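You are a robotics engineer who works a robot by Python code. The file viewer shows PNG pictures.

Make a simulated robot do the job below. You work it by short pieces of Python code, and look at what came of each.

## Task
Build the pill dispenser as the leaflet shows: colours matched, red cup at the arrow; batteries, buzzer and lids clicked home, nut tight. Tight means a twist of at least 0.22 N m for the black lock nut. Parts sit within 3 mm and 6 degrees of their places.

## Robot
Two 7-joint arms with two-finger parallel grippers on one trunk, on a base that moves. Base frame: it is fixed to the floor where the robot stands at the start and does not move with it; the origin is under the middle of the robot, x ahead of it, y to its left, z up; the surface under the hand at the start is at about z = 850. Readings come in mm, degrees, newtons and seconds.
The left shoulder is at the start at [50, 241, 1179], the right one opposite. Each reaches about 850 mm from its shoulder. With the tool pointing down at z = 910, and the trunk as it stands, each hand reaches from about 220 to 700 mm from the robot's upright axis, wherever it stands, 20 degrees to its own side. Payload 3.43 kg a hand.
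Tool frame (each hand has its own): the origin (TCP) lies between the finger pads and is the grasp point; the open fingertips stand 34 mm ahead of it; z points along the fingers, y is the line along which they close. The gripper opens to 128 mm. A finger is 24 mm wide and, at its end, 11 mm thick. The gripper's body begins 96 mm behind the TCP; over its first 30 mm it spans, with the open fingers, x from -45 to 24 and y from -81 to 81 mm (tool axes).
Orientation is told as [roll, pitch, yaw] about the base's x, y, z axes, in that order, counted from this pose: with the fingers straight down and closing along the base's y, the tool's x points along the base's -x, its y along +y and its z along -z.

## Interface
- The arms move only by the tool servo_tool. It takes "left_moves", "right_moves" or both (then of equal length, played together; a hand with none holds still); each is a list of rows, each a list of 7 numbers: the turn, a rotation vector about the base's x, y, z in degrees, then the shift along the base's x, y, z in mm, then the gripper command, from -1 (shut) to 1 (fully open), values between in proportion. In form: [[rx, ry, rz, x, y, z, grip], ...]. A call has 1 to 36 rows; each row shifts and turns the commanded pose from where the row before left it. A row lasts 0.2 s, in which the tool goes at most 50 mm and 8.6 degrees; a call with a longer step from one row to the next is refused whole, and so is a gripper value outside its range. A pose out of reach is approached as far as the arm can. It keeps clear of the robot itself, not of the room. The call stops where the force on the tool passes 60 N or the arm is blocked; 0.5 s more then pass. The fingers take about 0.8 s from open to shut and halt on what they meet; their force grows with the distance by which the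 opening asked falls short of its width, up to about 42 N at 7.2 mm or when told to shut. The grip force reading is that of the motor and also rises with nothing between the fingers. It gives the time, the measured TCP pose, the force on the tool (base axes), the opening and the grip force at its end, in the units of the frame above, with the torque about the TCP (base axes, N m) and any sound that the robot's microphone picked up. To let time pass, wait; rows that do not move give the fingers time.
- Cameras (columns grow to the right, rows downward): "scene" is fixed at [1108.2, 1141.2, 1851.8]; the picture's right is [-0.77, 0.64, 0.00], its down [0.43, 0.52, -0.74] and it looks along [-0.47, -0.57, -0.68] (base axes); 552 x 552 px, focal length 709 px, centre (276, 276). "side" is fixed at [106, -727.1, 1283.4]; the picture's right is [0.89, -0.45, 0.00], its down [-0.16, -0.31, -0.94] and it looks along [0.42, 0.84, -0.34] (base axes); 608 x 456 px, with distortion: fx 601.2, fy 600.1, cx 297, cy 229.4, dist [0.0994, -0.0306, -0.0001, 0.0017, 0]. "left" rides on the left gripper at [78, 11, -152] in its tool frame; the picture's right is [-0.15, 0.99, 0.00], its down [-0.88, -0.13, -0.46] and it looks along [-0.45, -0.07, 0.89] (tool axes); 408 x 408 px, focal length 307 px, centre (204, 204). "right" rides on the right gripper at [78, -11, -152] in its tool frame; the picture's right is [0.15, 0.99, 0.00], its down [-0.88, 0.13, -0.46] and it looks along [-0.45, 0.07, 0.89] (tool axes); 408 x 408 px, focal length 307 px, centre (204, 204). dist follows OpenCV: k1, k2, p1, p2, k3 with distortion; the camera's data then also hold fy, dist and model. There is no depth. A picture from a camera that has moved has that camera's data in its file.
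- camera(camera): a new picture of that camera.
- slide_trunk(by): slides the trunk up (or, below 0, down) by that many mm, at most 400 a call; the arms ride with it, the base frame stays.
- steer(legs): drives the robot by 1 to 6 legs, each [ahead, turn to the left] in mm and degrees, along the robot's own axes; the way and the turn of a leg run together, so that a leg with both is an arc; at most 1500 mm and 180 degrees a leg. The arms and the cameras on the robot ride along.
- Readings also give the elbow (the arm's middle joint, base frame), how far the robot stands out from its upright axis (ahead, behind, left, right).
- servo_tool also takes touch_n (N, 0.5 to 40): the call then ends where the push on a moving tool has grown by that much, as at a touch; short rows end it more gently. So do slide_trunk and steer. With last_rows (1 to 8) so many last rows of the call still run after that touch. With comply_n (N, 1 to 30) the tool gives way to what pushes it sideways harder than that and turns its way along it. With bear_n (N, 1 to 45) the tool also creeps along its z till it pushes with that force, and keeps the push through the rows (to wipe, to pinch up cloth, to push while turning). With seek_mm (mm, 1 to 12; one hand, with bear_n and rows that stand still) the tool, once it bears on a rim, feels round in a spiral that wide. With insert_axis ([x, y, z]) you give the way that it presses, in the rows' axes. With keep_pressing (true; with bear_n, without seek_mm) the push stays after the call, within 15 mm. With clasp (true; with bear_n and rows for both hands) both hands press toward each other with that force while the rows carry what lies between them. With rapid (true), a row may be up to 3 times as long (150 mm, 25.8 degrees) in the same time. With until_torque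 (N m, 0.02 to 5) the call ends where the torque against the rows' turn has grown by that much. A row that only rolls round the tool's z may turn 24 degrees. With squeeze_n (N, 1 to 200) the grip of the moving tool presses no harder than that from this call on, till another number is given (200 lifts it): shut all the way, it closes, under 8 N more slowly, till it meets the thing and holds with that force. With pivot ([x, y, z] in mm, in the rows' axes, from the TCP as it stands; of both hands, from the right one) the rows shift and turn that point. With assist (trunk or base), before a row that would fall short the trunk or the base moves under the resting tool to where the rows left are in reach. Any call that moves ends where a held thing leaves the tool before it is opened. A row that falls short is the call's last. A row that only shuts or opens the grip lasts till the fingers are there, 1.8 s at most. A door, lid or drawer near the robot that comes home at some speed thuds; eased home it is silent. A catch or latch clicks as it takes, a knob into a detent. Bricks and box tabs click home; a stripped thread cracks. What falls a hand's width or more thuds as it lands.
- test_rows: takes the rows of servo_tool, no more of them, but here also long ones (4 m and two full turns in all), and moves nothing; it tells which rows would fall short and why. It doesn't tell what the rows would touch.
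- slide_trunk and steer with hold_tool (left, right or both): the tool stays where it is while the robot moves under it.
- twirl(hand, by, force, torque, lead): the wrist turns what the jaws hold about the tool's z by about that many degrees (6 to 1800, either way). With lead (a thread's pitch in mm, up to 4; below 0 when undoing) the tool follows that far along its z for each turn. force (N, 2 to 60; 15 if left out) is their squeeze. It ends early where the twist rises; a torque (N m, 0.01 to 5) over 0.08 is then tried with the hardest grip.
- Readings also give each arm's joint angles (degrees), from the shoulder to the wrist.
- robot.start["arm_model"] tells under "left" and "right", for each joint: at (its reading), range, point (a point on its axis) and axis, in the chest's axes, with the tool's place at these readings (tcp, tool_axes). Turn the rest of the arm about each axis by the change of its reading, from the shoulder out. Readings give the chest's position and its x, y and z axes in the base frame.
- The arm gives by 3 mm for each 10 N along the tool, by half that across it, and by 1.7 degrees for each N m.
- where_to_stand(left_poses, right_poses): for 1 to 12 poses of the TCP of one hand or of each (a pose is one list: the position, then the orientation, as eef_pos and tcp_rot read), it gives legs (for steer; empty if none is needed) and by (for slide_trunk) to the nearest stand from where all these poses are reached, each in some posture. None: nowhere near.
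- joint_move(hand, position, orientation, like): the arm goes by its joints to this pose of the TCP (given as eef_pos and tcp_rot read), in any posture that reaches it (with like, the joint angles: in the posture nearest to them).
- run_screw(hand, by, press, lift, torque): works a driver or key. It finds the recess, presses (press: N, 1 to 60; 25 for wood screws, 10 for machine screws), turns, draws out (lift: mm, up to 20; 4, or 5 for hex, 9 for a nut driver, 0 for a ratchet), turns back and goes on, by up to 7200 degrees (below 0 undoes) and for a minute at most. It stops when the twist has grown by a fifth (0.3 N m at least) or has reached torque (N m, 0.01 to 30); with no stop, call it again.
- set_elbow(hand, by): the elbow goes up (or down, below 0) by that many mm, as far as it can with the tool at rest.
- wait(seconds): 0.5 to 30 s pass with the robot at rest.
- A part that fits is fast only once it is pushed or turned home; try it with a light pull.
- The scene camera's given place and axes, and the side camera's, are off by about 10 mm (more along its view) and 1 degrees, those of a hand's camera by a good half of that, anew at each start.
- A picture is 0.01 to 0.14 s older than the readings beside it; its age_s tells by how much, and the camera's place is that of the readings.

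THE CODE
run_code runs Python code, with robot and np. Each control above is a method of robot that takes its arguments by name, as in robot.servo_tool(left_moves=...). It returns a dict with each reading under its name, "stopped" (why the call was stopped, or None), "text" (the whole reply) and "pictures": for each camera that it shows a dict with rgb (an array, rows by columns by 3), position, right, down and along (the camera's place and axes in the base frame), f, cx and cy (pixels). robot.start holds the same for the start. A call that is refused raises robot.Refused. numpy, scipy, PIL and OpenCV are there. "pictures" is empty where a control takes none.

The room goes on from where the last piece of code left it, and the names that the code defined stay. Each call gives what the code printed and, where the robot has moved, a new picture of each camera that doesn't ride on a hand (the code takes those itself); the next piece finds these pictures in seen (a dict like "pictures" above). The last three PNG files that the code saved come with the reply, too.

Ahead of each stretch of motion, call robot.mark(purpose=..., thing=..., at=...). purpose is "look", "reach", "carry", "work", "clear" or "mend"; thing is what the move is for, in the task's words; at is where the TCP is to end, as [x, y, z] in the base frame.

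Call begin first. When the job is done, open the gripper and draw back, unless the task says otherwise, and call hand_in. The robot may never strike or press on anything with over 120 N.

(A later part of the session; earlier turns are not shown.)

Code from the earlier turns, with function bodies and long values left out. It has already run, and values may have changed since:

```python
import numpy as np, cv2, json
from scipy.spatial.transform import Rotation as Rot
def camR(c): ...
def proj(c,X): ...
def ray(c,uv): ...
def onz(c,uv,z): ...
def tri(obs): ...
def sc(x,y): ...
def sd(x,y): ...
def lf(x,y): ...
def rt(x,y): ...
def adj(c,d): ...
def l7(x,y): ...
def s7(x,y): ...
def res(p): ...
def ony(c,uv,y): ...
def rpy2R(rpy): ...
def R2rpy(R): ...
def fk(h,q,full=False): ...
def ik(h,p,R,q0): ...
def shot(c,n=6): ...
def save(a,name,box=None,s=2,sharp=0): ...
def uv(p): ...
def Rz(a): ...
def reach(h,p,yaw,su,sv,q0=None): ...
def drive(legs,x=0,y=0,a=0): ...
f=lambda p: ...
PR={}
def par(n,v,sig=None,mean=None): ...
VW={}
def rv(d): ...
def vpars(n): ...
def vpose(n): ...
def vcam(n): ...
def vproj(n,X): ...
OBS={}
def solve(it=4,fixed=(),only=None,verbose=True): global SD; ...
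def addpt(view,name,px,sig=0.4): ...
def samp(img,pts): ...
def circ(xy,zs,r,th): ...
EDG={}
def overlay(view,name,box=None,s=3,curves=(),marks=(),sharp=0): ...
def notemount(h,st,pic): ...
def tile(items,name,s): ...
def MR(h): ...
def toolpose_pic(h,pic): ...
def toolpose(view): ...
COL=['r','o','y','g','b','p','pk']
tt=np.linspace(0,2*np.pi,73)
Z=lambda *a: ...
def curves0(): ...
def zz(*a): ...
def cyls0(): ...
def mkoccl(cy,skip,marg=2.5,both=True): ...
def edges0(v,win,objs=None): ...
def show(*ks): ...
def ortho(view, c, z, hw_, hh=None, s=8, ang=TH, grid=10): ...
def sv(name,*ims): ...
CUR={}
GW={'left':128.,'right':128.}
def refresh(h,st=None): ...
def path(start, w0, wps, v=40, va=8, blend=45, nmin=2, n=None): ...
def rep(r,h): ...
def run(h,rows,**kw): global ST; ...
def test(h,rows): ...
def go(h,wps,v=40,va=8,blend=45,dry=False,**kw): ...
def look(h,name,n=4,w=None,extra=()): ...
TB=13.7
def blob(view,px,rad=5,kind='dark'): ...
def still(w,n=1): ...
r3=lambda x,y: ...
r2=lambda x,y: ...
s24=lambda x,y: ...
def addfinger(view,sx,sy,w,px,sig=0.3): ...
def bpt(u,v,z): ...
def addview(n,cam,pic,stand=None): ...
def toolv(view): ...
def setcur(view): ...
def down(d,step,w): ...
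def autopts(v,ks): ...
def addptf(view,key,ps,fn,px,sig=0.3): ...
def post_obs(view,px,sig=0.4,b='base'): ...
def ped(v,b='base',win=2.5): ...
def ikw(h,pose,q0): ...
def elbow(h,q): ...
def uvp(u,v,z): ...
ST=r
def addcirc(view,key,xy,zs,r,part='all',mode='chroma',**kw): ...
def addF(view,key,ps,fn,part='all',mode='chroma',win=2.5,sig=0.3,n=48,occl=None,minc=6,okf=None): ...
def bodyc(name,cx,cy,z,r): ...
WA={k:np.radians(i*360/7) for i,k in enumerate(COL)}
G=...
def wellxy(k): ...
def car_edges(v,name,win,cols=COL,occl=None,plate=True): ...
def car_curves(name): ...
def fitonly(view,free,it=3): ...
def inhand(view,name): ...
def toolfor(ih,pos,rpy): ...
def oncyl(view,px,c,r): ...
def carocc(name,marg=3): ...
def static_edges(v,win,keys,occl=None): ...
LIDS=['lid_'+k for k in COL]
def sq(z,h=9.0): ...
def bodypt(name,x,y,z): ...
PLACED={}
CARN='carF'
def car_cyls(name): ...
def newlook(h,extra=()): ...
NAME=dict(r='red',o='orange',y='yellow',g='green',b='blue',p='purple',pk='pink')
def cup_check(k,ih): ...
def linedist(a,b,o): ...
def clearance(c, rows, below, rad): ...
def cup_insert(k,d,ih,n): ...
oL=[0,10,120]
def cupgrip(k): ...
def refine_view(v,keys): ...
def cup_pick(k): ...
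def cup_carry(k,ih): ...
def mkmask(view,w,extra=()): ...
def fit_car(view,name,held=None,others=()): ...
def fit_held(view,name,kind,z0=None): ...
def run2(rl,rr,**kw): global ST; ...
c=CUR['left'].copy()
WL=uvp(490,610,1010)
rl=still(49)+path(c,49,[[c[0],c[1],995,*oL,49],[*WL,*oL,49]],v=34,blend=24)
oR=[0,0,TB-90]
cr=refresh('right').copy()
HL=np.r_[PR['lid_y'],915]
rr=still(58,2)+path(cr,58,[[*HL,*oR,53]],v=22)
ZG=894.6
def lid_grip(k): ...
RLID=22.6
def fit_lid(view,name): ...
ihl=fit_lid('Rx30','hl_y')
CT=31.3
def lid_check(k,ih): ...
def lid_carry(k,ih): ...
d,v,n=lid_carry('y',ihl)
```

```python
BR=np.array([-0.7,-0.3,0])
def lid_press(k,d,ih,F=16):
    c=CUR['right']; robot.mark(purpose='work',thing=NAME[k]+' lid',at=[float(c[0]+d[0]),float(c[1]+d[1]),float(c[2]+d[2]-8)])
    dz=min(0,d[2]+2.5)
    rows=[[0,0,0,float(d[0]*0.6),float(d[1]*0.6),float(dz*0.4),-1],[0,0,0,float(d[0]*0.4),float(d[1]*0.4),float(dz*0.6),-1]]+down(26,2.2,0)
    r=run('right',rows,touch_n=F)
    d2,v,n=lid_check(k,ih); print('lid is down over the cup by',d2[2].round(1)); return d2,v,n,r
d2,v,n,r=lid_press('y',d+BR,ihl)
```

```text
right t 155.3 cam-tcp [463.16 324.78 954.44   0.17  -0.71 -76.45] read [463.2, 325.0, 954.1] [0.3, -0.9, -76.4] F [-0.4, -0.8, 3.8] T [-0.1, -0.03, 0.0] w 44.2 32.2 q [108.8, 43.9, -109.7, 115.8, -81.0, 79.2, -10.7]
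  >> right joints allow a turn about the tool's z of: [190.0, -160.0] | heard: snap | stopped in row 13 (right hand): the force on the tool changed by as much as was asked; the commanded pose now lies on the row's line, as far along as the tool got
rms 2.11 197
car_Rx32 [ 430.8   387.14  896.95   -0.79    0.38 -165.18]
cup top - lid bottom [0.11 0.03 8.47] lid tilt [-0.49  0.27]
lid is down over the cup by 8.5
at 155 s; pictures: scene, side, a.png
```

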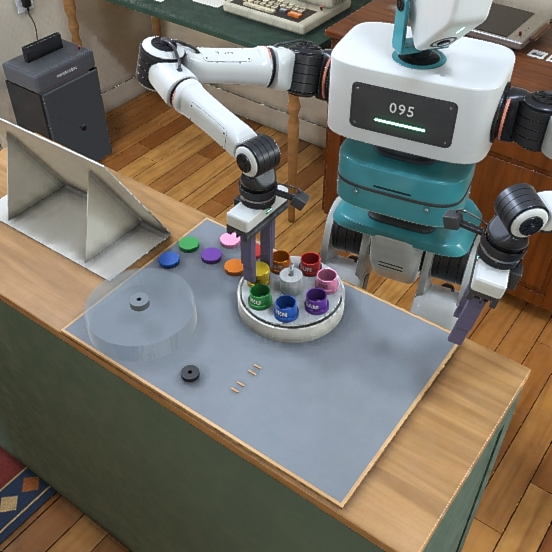

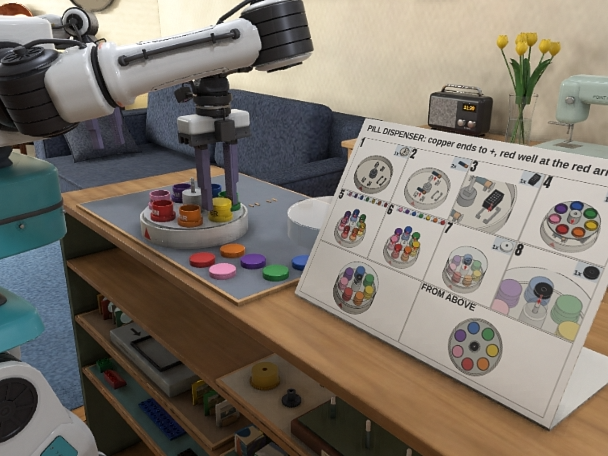

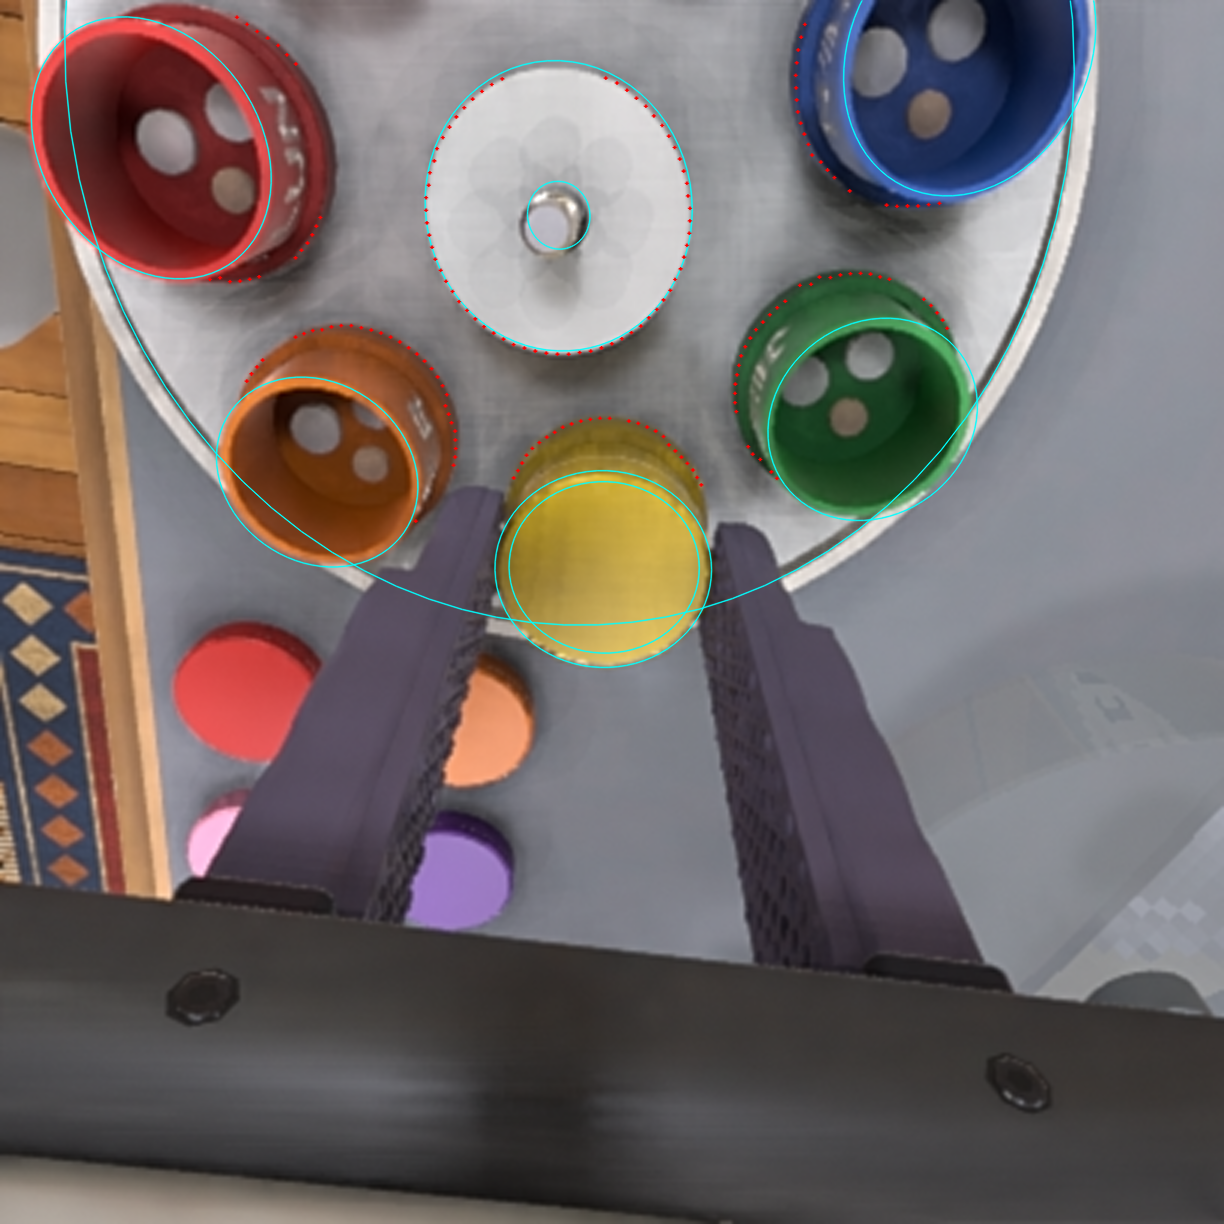

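```python
def lid_reach(k):
    c=CUR['right'].copy(); g=np.r_[PR['lid_'+k],912]
    robot.mark(purpose='reach',thing=NAME[k]+' lid',at=[float(g[0]),float(g[1]),ZG])
    zt=1018 if linedist(c[:2],g[:2],PR['base'])<58 else 984
    rows=still(49)+path(c,49,[[c[0],c[1],zt,*oR,49],[g[0],g[1],zt-5,*oR,54],[*g,*oR,54]],v=38,blend=[18,50])
    cl=clearance(c,rows,34,41); t=test('right',rows); print('clear',cl,t); assert cl>8 and 'every row' in t
    r=run('right',rows); assert r['stopped'] is None and 'out of reach' not in r['text']
    v=newlook('right'); refine_view(v,['lid_'+j for j in COL if PLACED[j]!='lid']); assert np.linalg.norm(CUR['right'][:3]-g)<6
def lid_grip(k):
    g=np.r_[PR['lid_'+k],ZG]
    rows=path(CUR['right'],GW['right'],[[*g,*oR,52]],v=12)+still(0)
    r=run('right',rows,squeeze_n=35); assert 42.5<r['right_grip_width']<45.5
    v=newlook('right'); refine_view(v,['lid_'+j for j in COL if PLACED[j]!='lid' and j!=k]); ih=fit_lid(v,'hl_'+k)
    overlay(v,'b.png',(120,110,290,260),4,[bodyc('hl_'+k,0,0,0,RLID)(tt)]); return ih
PLACED['y']='lid'; PR['carF'][5]=PR[n][5]
lid_reach('g'); ihl=lid_grip('g'); d,v,n=lid_carry('g',ihl)
```

```text
clear 24.5 every row is in reach
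right t 158.1 cam-tcp [480.68 104.72 911.92  -0.06   0.37 -76.3 ] read [480.8, 106.2, 910.4] [0.0, 0.3, -76.3] F [-0.2, -0.2, -0.2] T [-0.02, -0.03, -0.02] w 52.9 0.1 q [105.5, 88.5, -112.0, 125.3, -93.2, 84.3, -42.6]
  >> right joints allow a turn about the tool's z of: [210.0, -130.0]
Rx33 [-0.03  0.04 -0.01  0.29  0.05  0.64] [481.21 104.48 911.42  -0.02   0.34 -76.27]
right t 159.7 cam-tcp [483.58 107.82 894.89  -0.07   0.24 -76.19] read [482.6, 108.2, 894.3] [0.0, 0.2, -76.3] F [0.7, -0.6, -0.8] T [0.0, 0.02, 0.02] w 44.0 32.2 q [103.2, 87.1, -113.3, 124.6, -95.1, 81.2, -41.9]
  >> right joints allow a turn about the tool's z of: [210.0, -130.0]
Rx34 [-0.01 -0.01 -0.02 -0.36 -0.31  0.18] [483.16 107.85 894.6   -0.08   0.23 -76.18]
in hand [-0.83 -0.15 25.67] [40, 40, 40] [('hl_gmid', 1, -0.15), ('hl_gt', 24, 0.04), ('hl_gn', 22, 0.12)]
clear 29.1 every row is in reach
right t 162.5 cam-tcp [500.04 374.75 969.45  -0.18   0.18 -76.26] read [499.6, 375.0, 969.0] [0.0, 0.1, -76.4] F [0.1, 0.9, 0.0] T [0.03, -0.02, -0.01] w 44.0 32.3 q [106.7, 35.1, -106.7, 101.1, -77.6, 80.7, -16.5]
  >> right joints allow a turn about the tool's z of: [200.0, -150.0]
rms 1.19 226
car_Rx35 [ 430.41  386.31  895.1    -0.35    0.65 -165.35]
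cup top - lid bottom [-0.95 -1.4  -6.85] lid tilt [0.08 0.08]
at 163 s; pictures: scene, side, b.png, a.png
```

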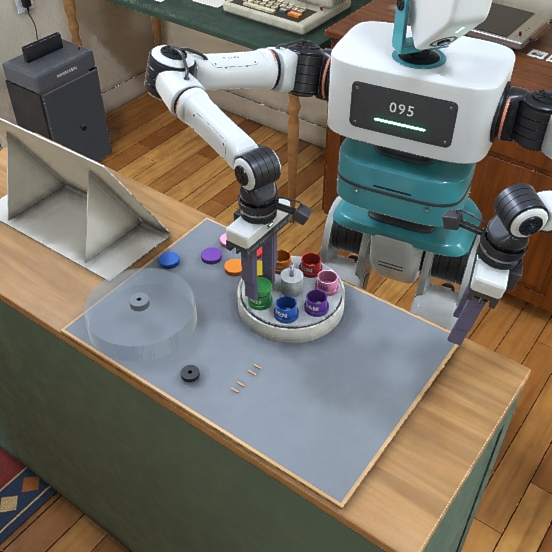

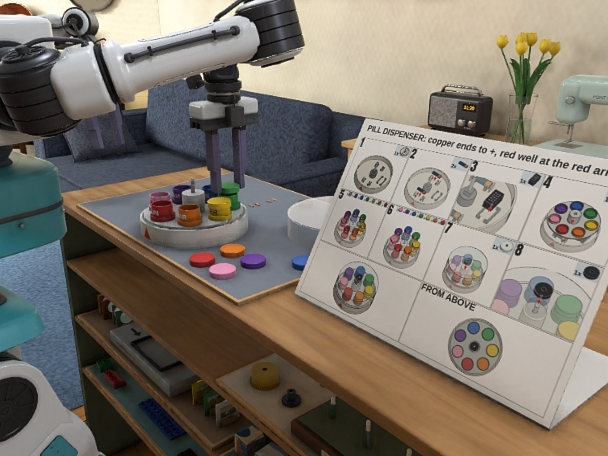

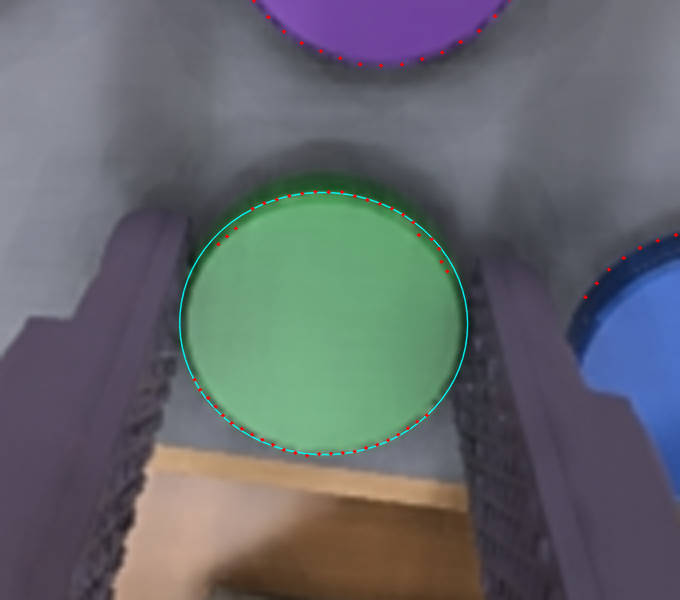

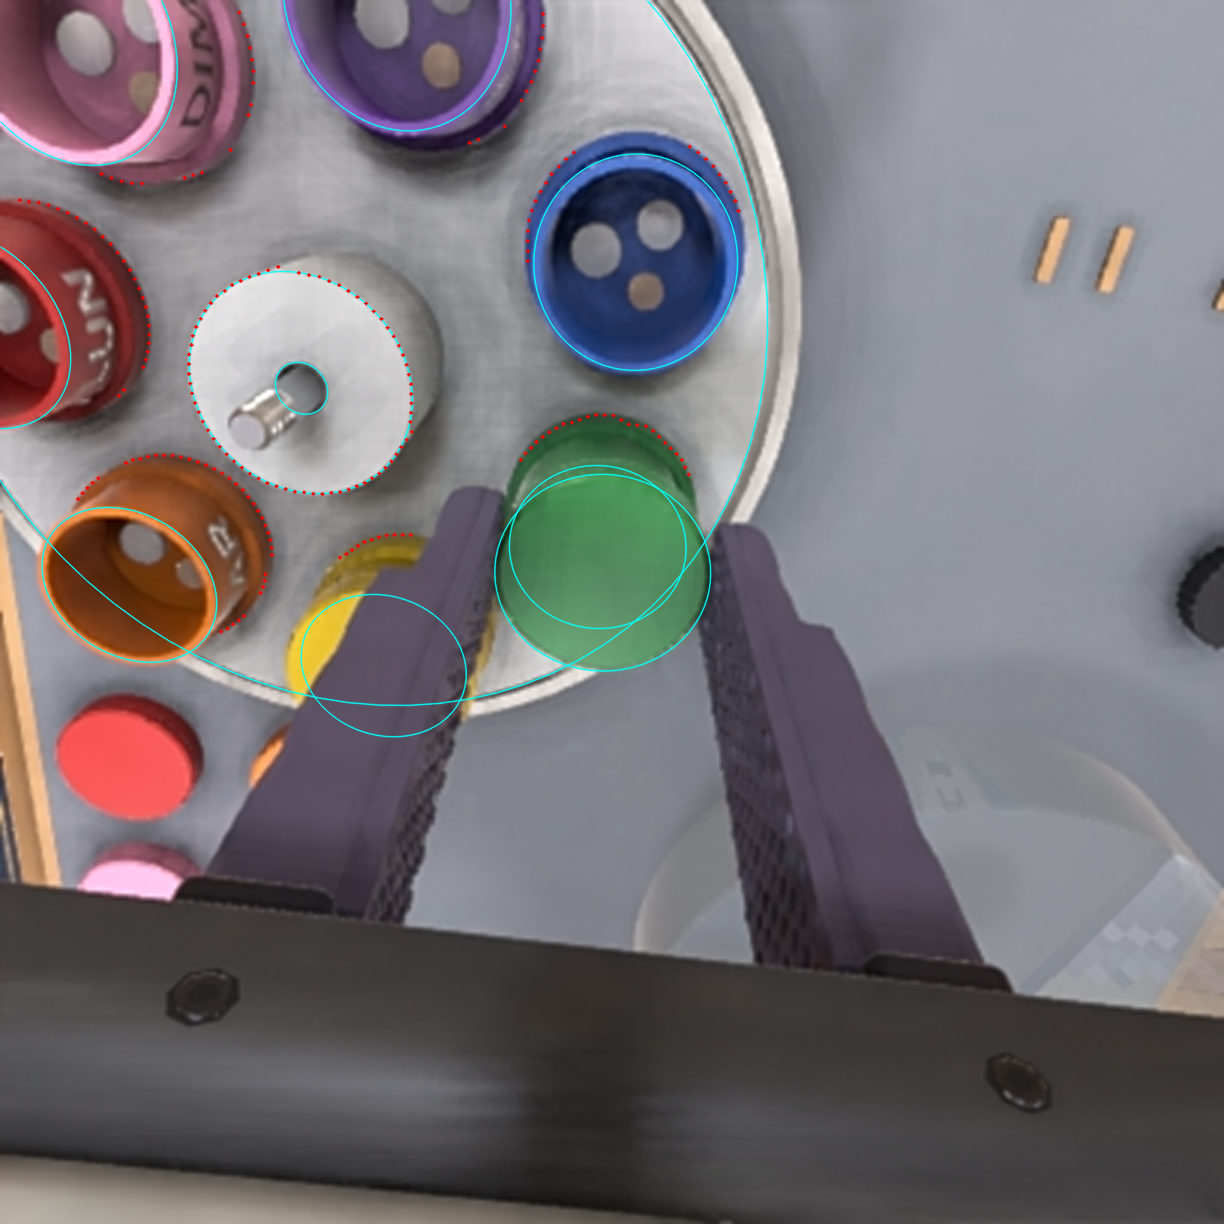

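```python
d2,v,n,r=lid_press('g',d+np.array([-0.4,0,0]),ihl)
```

```text
right t 164.8 cam-tcp [497.94 373.24 958.59   0.29  -0.07 -76.56] read [498.9, 373.5, 958.8] [0.4, -0.2, -76.6] F [0.3, -0.8, 2.6] T [-0.03, -0.13, -0.03] w 44.0 33.3 q [107.4, 35.0, -108.7, 102.3, -78.2, 79.0, -15.5]
  >> right joints allow a turn about the tool's z of: [200.0, -150.0] | stopped in row 9 (right hand): the force on the tool changed by as much as was asked; the commanded pose now lies on the row's line, as far along as the tool got
rms 2.02 209
car_Rx36 [ 429.97  386.9   894.52   -0.57   -0.24 -165.68]
cup top - lid bottom [0.81 0.4  2.34] lid tilt [-0.43  0.21]
lid is down over the cup by 2.3
at 165 s; pictures: scene, side, a.png
```

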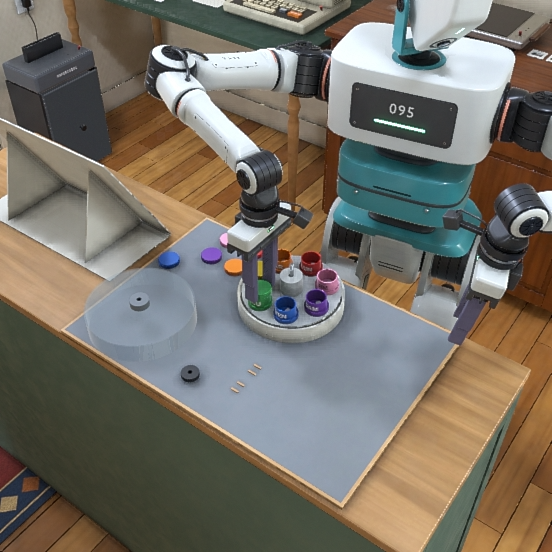

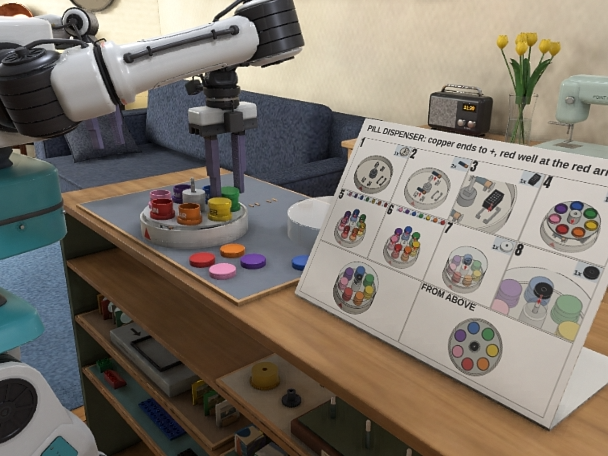

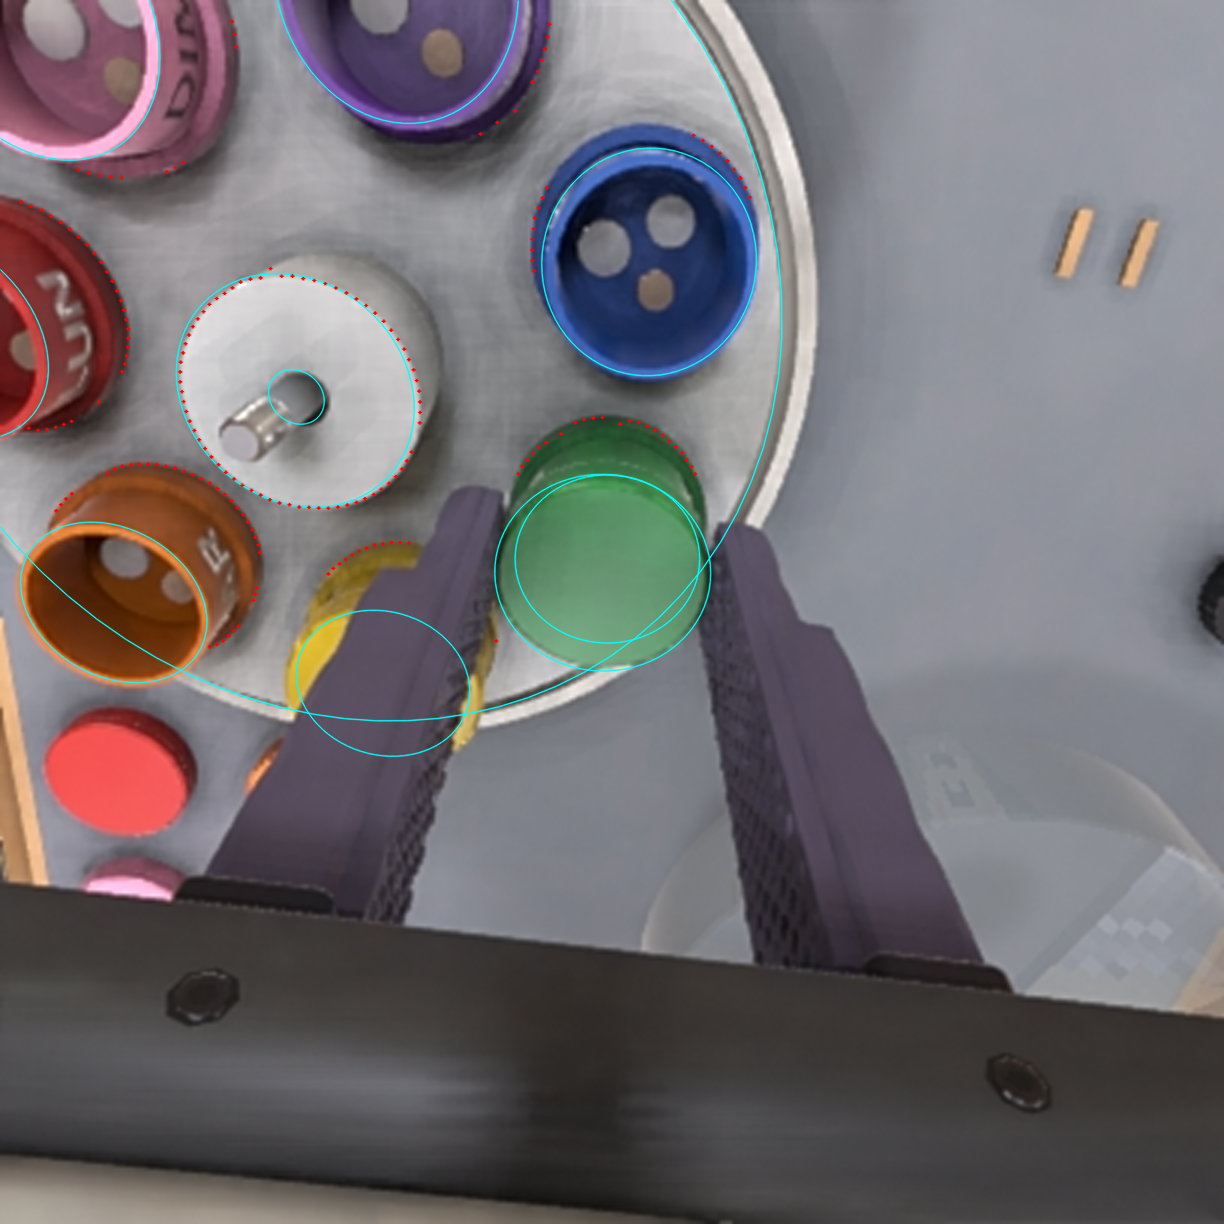

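```python
def fit_car(view,name,held=None,others=(),tilt=0.8):
    par(name,PR[CARN].copy(),[3,3,1.5,tilt,tilt,1.0])
    for win in(5,3,2,2):
        cy=car_cyls(name)
        if held is not None: cy['held']=held
        for v in[view,*others]:
            for k in COL:
                oc=mkoccl({a:b for a,b in cy.items() if a!='w'+k},[],1.0,False); ob=mkoccl({a:b for a,b in cy.items() if a not in('w'+k,'hub')},[],1.0,True)
                addF(v,name+k+'t',[name],bodyc(name,*wellxy(k),G['hw'],G['rw']),'far',win=win,occl=ob,n=72); addF(v,name+k+'b',[name],bodyc(name,*wellxy(k),G['hp']-1,G['rw']),'near',win=win,occl=oc,n=72)
            if win<5: addF(v,name+'hub',[name],bodyc(name,0,0,G['hh'],G['rh']),'all','any',win=win,n=72,minc=10,occl=mkoccl({a:b for a,b in cy.items() if a=='held'},[],1.0,False),sig=0.25)
        fx=[n for n in PR if n!=name]; solve(2,fixed=set(fx),only=lambda k:isinstance(k[1],str) and k[1].startswith(name),verbose=False)
    print(name,PR[name])
d2,v,n=lid_check('g',ihl)
R,p=toolv(v); zc=bodypt(n,*wellxy('g'),CT)[2]
sv('b.png',ortho(v,(p+R@ihl[1]),zc-10,32,36,s=14,ang=TB-90,grid=5))
```

```text
car_Rx37 [ 429.81  387.18  894.57   -1.4    -1.89 -165.86]
cup top - lid bottom [1.53 0.23 0.11] lid tilt [-0.43  0.21]
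at 165 s; pictures: a.png, b.png
```

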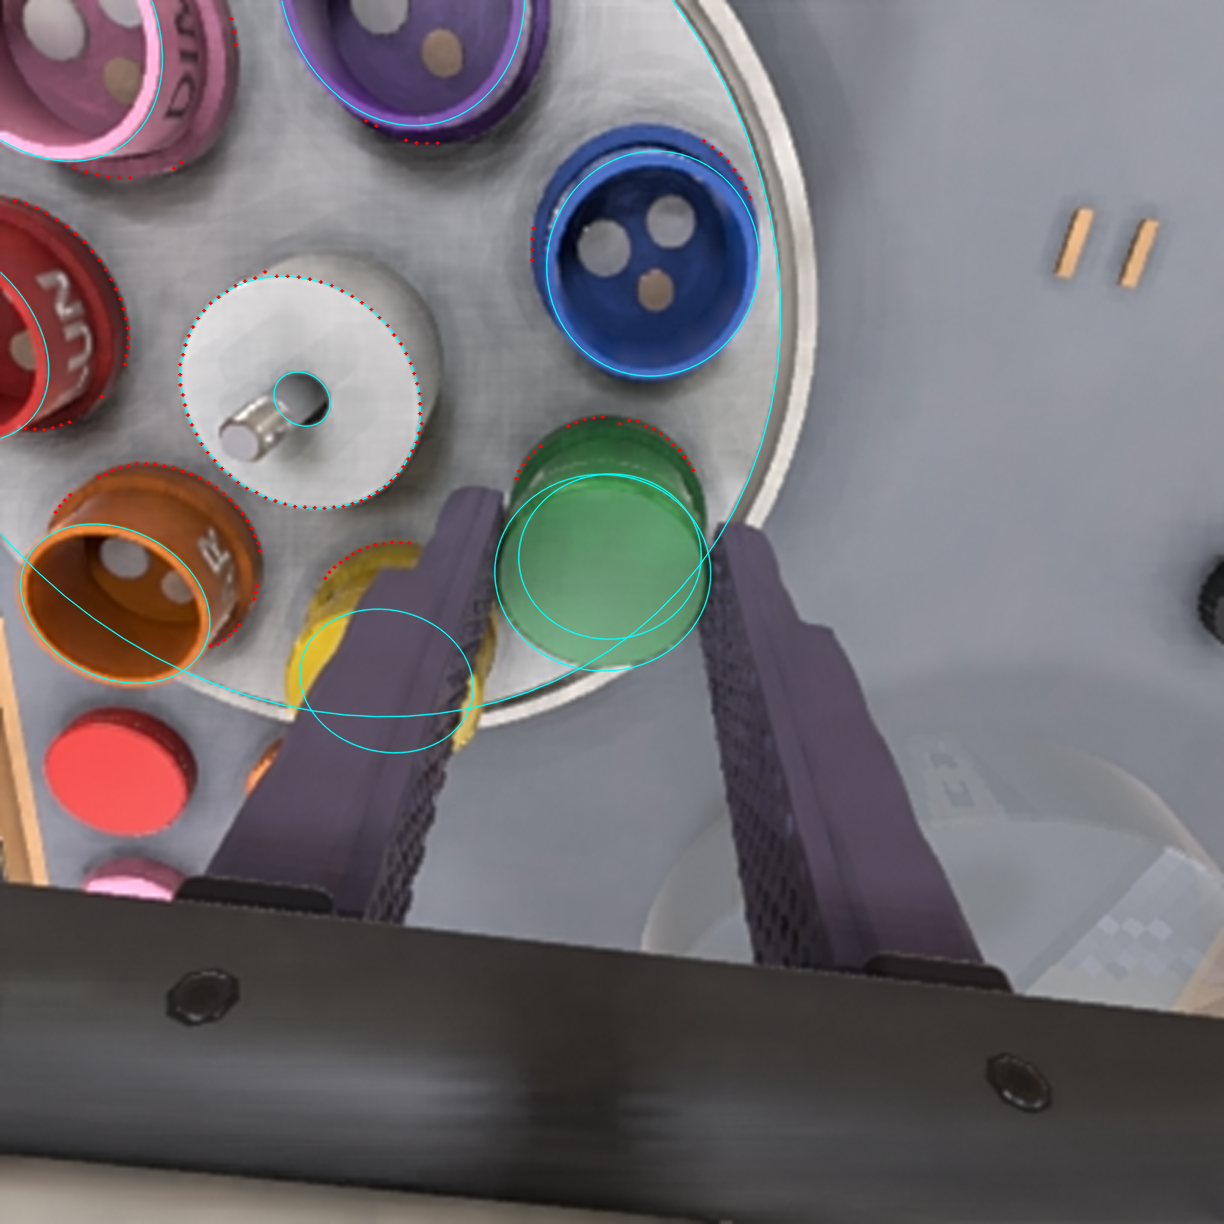

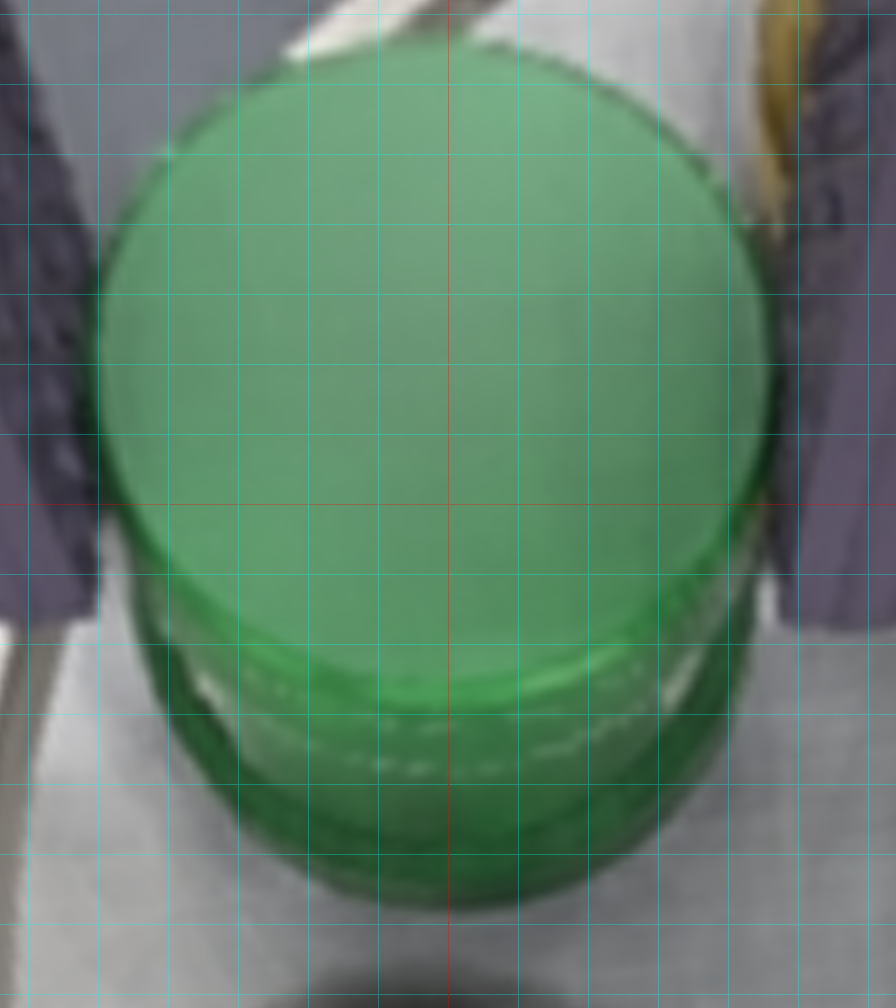

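```python
rows=[[0,0,0,0.9,0.15,0.3,-1],[0,0,0,0.8,0.15,0,-1]]+still(0)+down(20,2.0,0)
r=run('right',rows,touch_n=16)
d2,v,n=lid_check('g',ihl)
```

```text
right t 167.6 cam-tcp [497.97 372.51 954.44  -0.33  -0.13 -76.55] read [499.5, 374.6, 953.9] [-0.3, 0.0, -76.5] F [0.2, -0.1, 3.2] T [-0.02, 0.04, 0.0] w 44.0 32.1 q [106.4, 34.9, -108.6, 101.5, -78.2, 78.9, -16.1]
  >> right joints allow a turn about the tool's z of: [200.0, -150.0] | heard: snap | stopped in row 12 (right hand): the force on the tool changed by as much as was asked; the commanded pose now lies on the row's line, as far along as the tool got
car_Rx38 [ 429.08  385.76  895.72   -2.03   -1.49 -165.71]
cup top - lid bottom [ 1.05 -0.52  5.49] lid tilt [0.16 0.41]
at 168 s; pictures: scene, side, a.png
```

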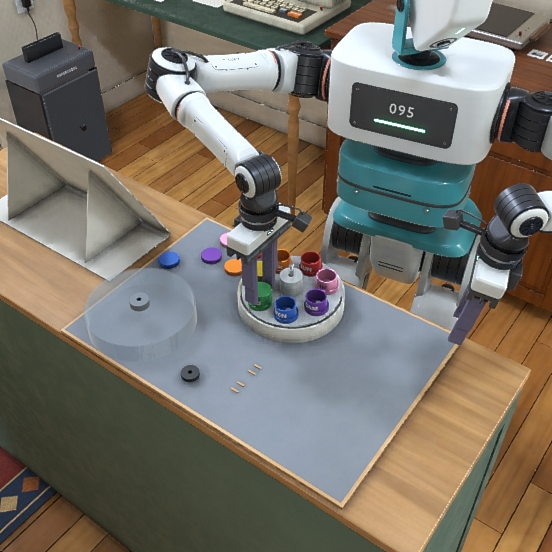

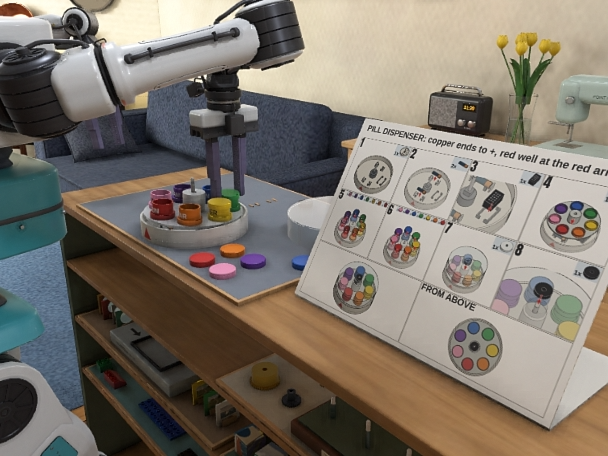

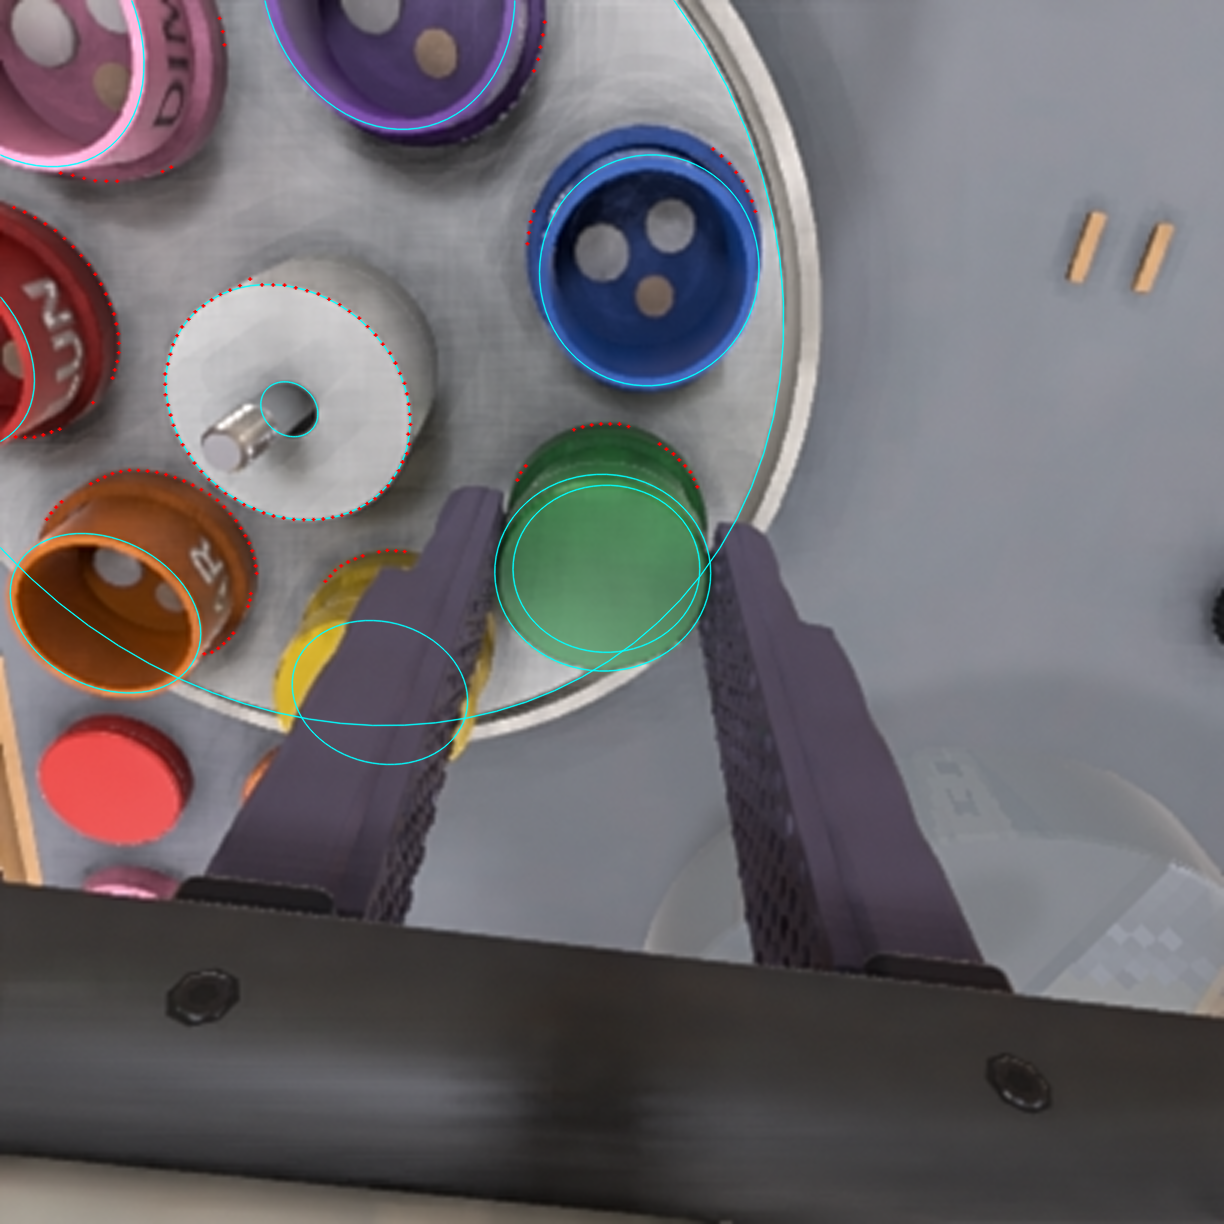

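```python
PLACED['g']='lid'; PR['carF'][5]=PR[n][5]
lid_reach('b'); print(ST['right_elbow']); ihl=lid_grip('b'); d,v,n=lid_carry('b',ihl)
```

```text
clear 23.7 every row is in reach
right t 170.9 cam-tcp [547.88 122.06 910.73   0.02   0.22 -76.13] read [547.2, 122.7, 910.3] [0.1, 0.1, -76.2] F [0.2, -0.5, -0.4] T [0.04, -0.03, 0.0] w 52.9 0.0 q [104.9, 77.5, -112.4, 110.8, -89.8, 81.3, -47.1]
  >> right joints allow a turn about the tool's z of: [210.0, -120.0]
Rx39 [ 0.02 -0.06  0.04 -0.57 -0.13 -1.4 ] [546.87 122.52 911.9   -0.02   0.23 -76.19]
[366.6, -114.5, 1192.7]
right t 172.4 cam-tcp [542.56 121.08 893.56   0.23  -0.06 -76.1 ] read [542.2, 121.4, 893.2] [0.3, -0.2, -76.3] F [-0.3, -0.2, 0.6] T [0.02, -0.02, 0.01] w 44.0 32.5 q [104.0, 77.3, -115.1, 111.3, -91.7, 78.2, -46.1]
  >> right joints allow a turn about the tool's z of: [210.0, -120.0]
Rx40 [ 0.02 -0.02  0.01  0.2  -0.43  0.16] [542.58 121.47 893.2    0.22  -0.04 -76.11]
in hand [ 0.69 -0.25 24.47] [28, 32, 8] [('hl_bmid', 1, -0.25), ('hl_bt', 23, 0.34), ('hl_bn', 18, 0.61)]
clear 20.5 every row is in reach
right t 175.6 cam-tcp [484.54 433.11 969.19   0.27  -0.15 -76.23] read [485.3, 432.1, 969.2] [0.3, -0.2, -76.3] F [-0.1, 0.3, 0.1] T [0.01, -0.01, 0.0] w 44.0 31.8 q [106.5, 24.5, -106.4, 94.6, -76.0, 79.8, -12.9]
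  >> right joints allow a turn about the tool's z of: [200.0, -160.0]
car_Rx41 [ 430.27  387.79  895.11   -0.61    0.78 -165.82]
cup top - lid bottom [-0.46 -1.28 -7.13] lid tilt [-0.07  0.09]
at 176 s; pictures: scene, side, b.png, a.png
```

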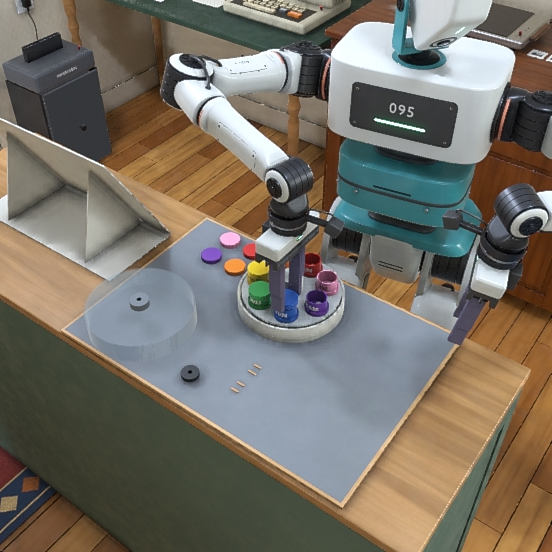

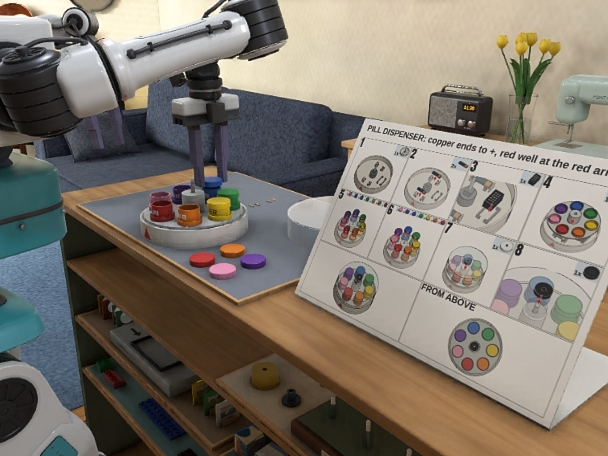

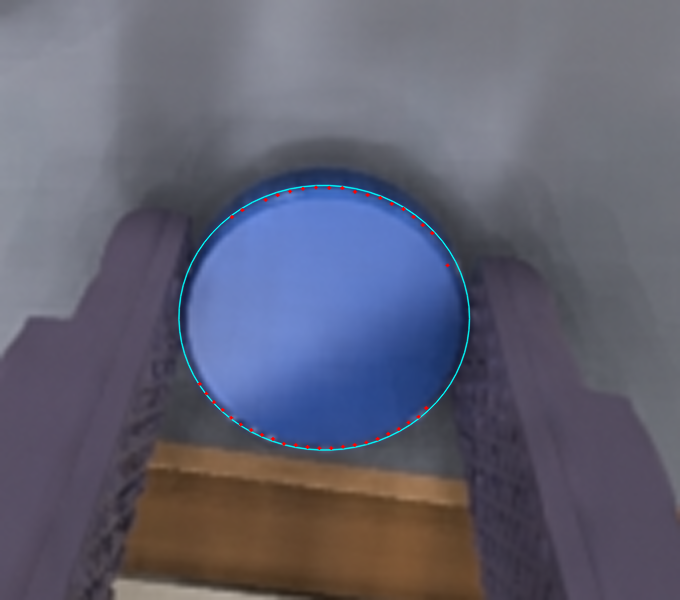

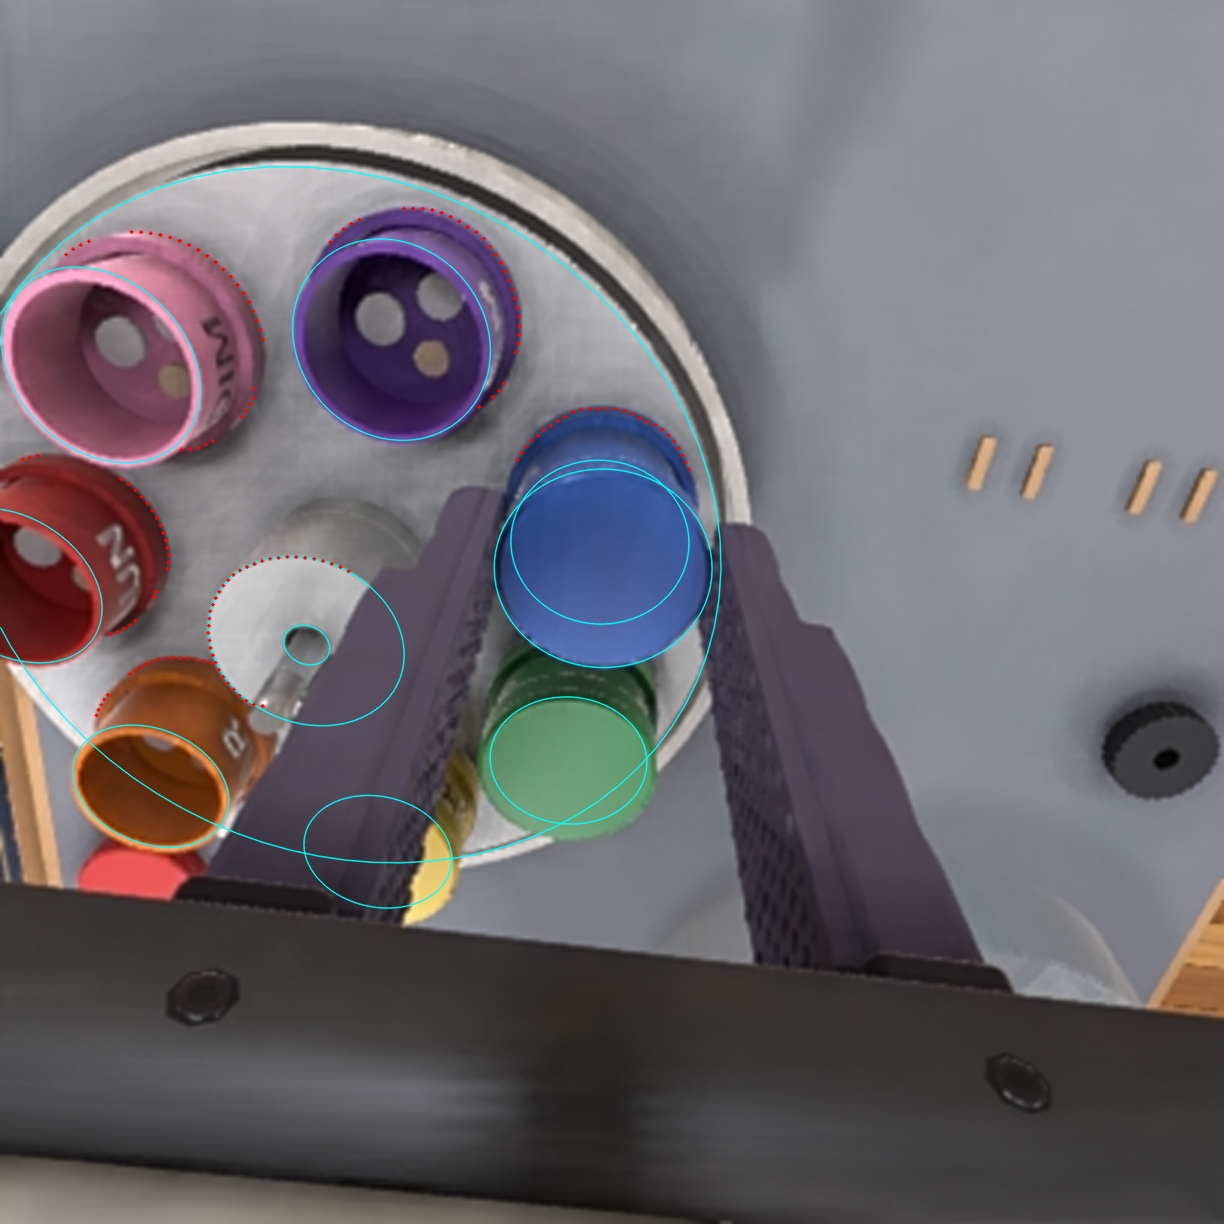

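```python
def outw(k): a=np.radians(PR[CARN][5])+WA[k]; return np.array([np.cos(a),np.sin(a),0])
d2,v,n,r=lid_press('b',d+0.4*outw('b')+[0,-0.2,0],ihl,F=17)
```

```text
right t 178.5 cam-tcp [485.69 430.95 954.27   0.2    0.   -76.61] read [486.3, 431.2, 954.5] [0.3, -0.2, -76.8] F [0.6, 1.2, 1.4] T [0.03, 0.01, -0.01] w 44.2 32.5 q [105.0, 24.6, -107.1, 94.9, -77.5, 78.5, -12.1]
  >> right joints allow a turn about the tool's z of: [200.0, -160.0] | heard: snap | stopped in row 12 (right hand): the force on the tool changed by as much as was asked; the commanded pose now lies on the row's line, as far along as the tool got
car_Rx42 [ 430.73  386.23  895.95    0.25   -0.95 -166.06]
cup top - lid bottom [-0.12 -0.3   6.26] lid tilt [ 0.03 -0.04]
lid is down over the cup by 6.3
at 179 s; pictures: scene, side, a.png
```

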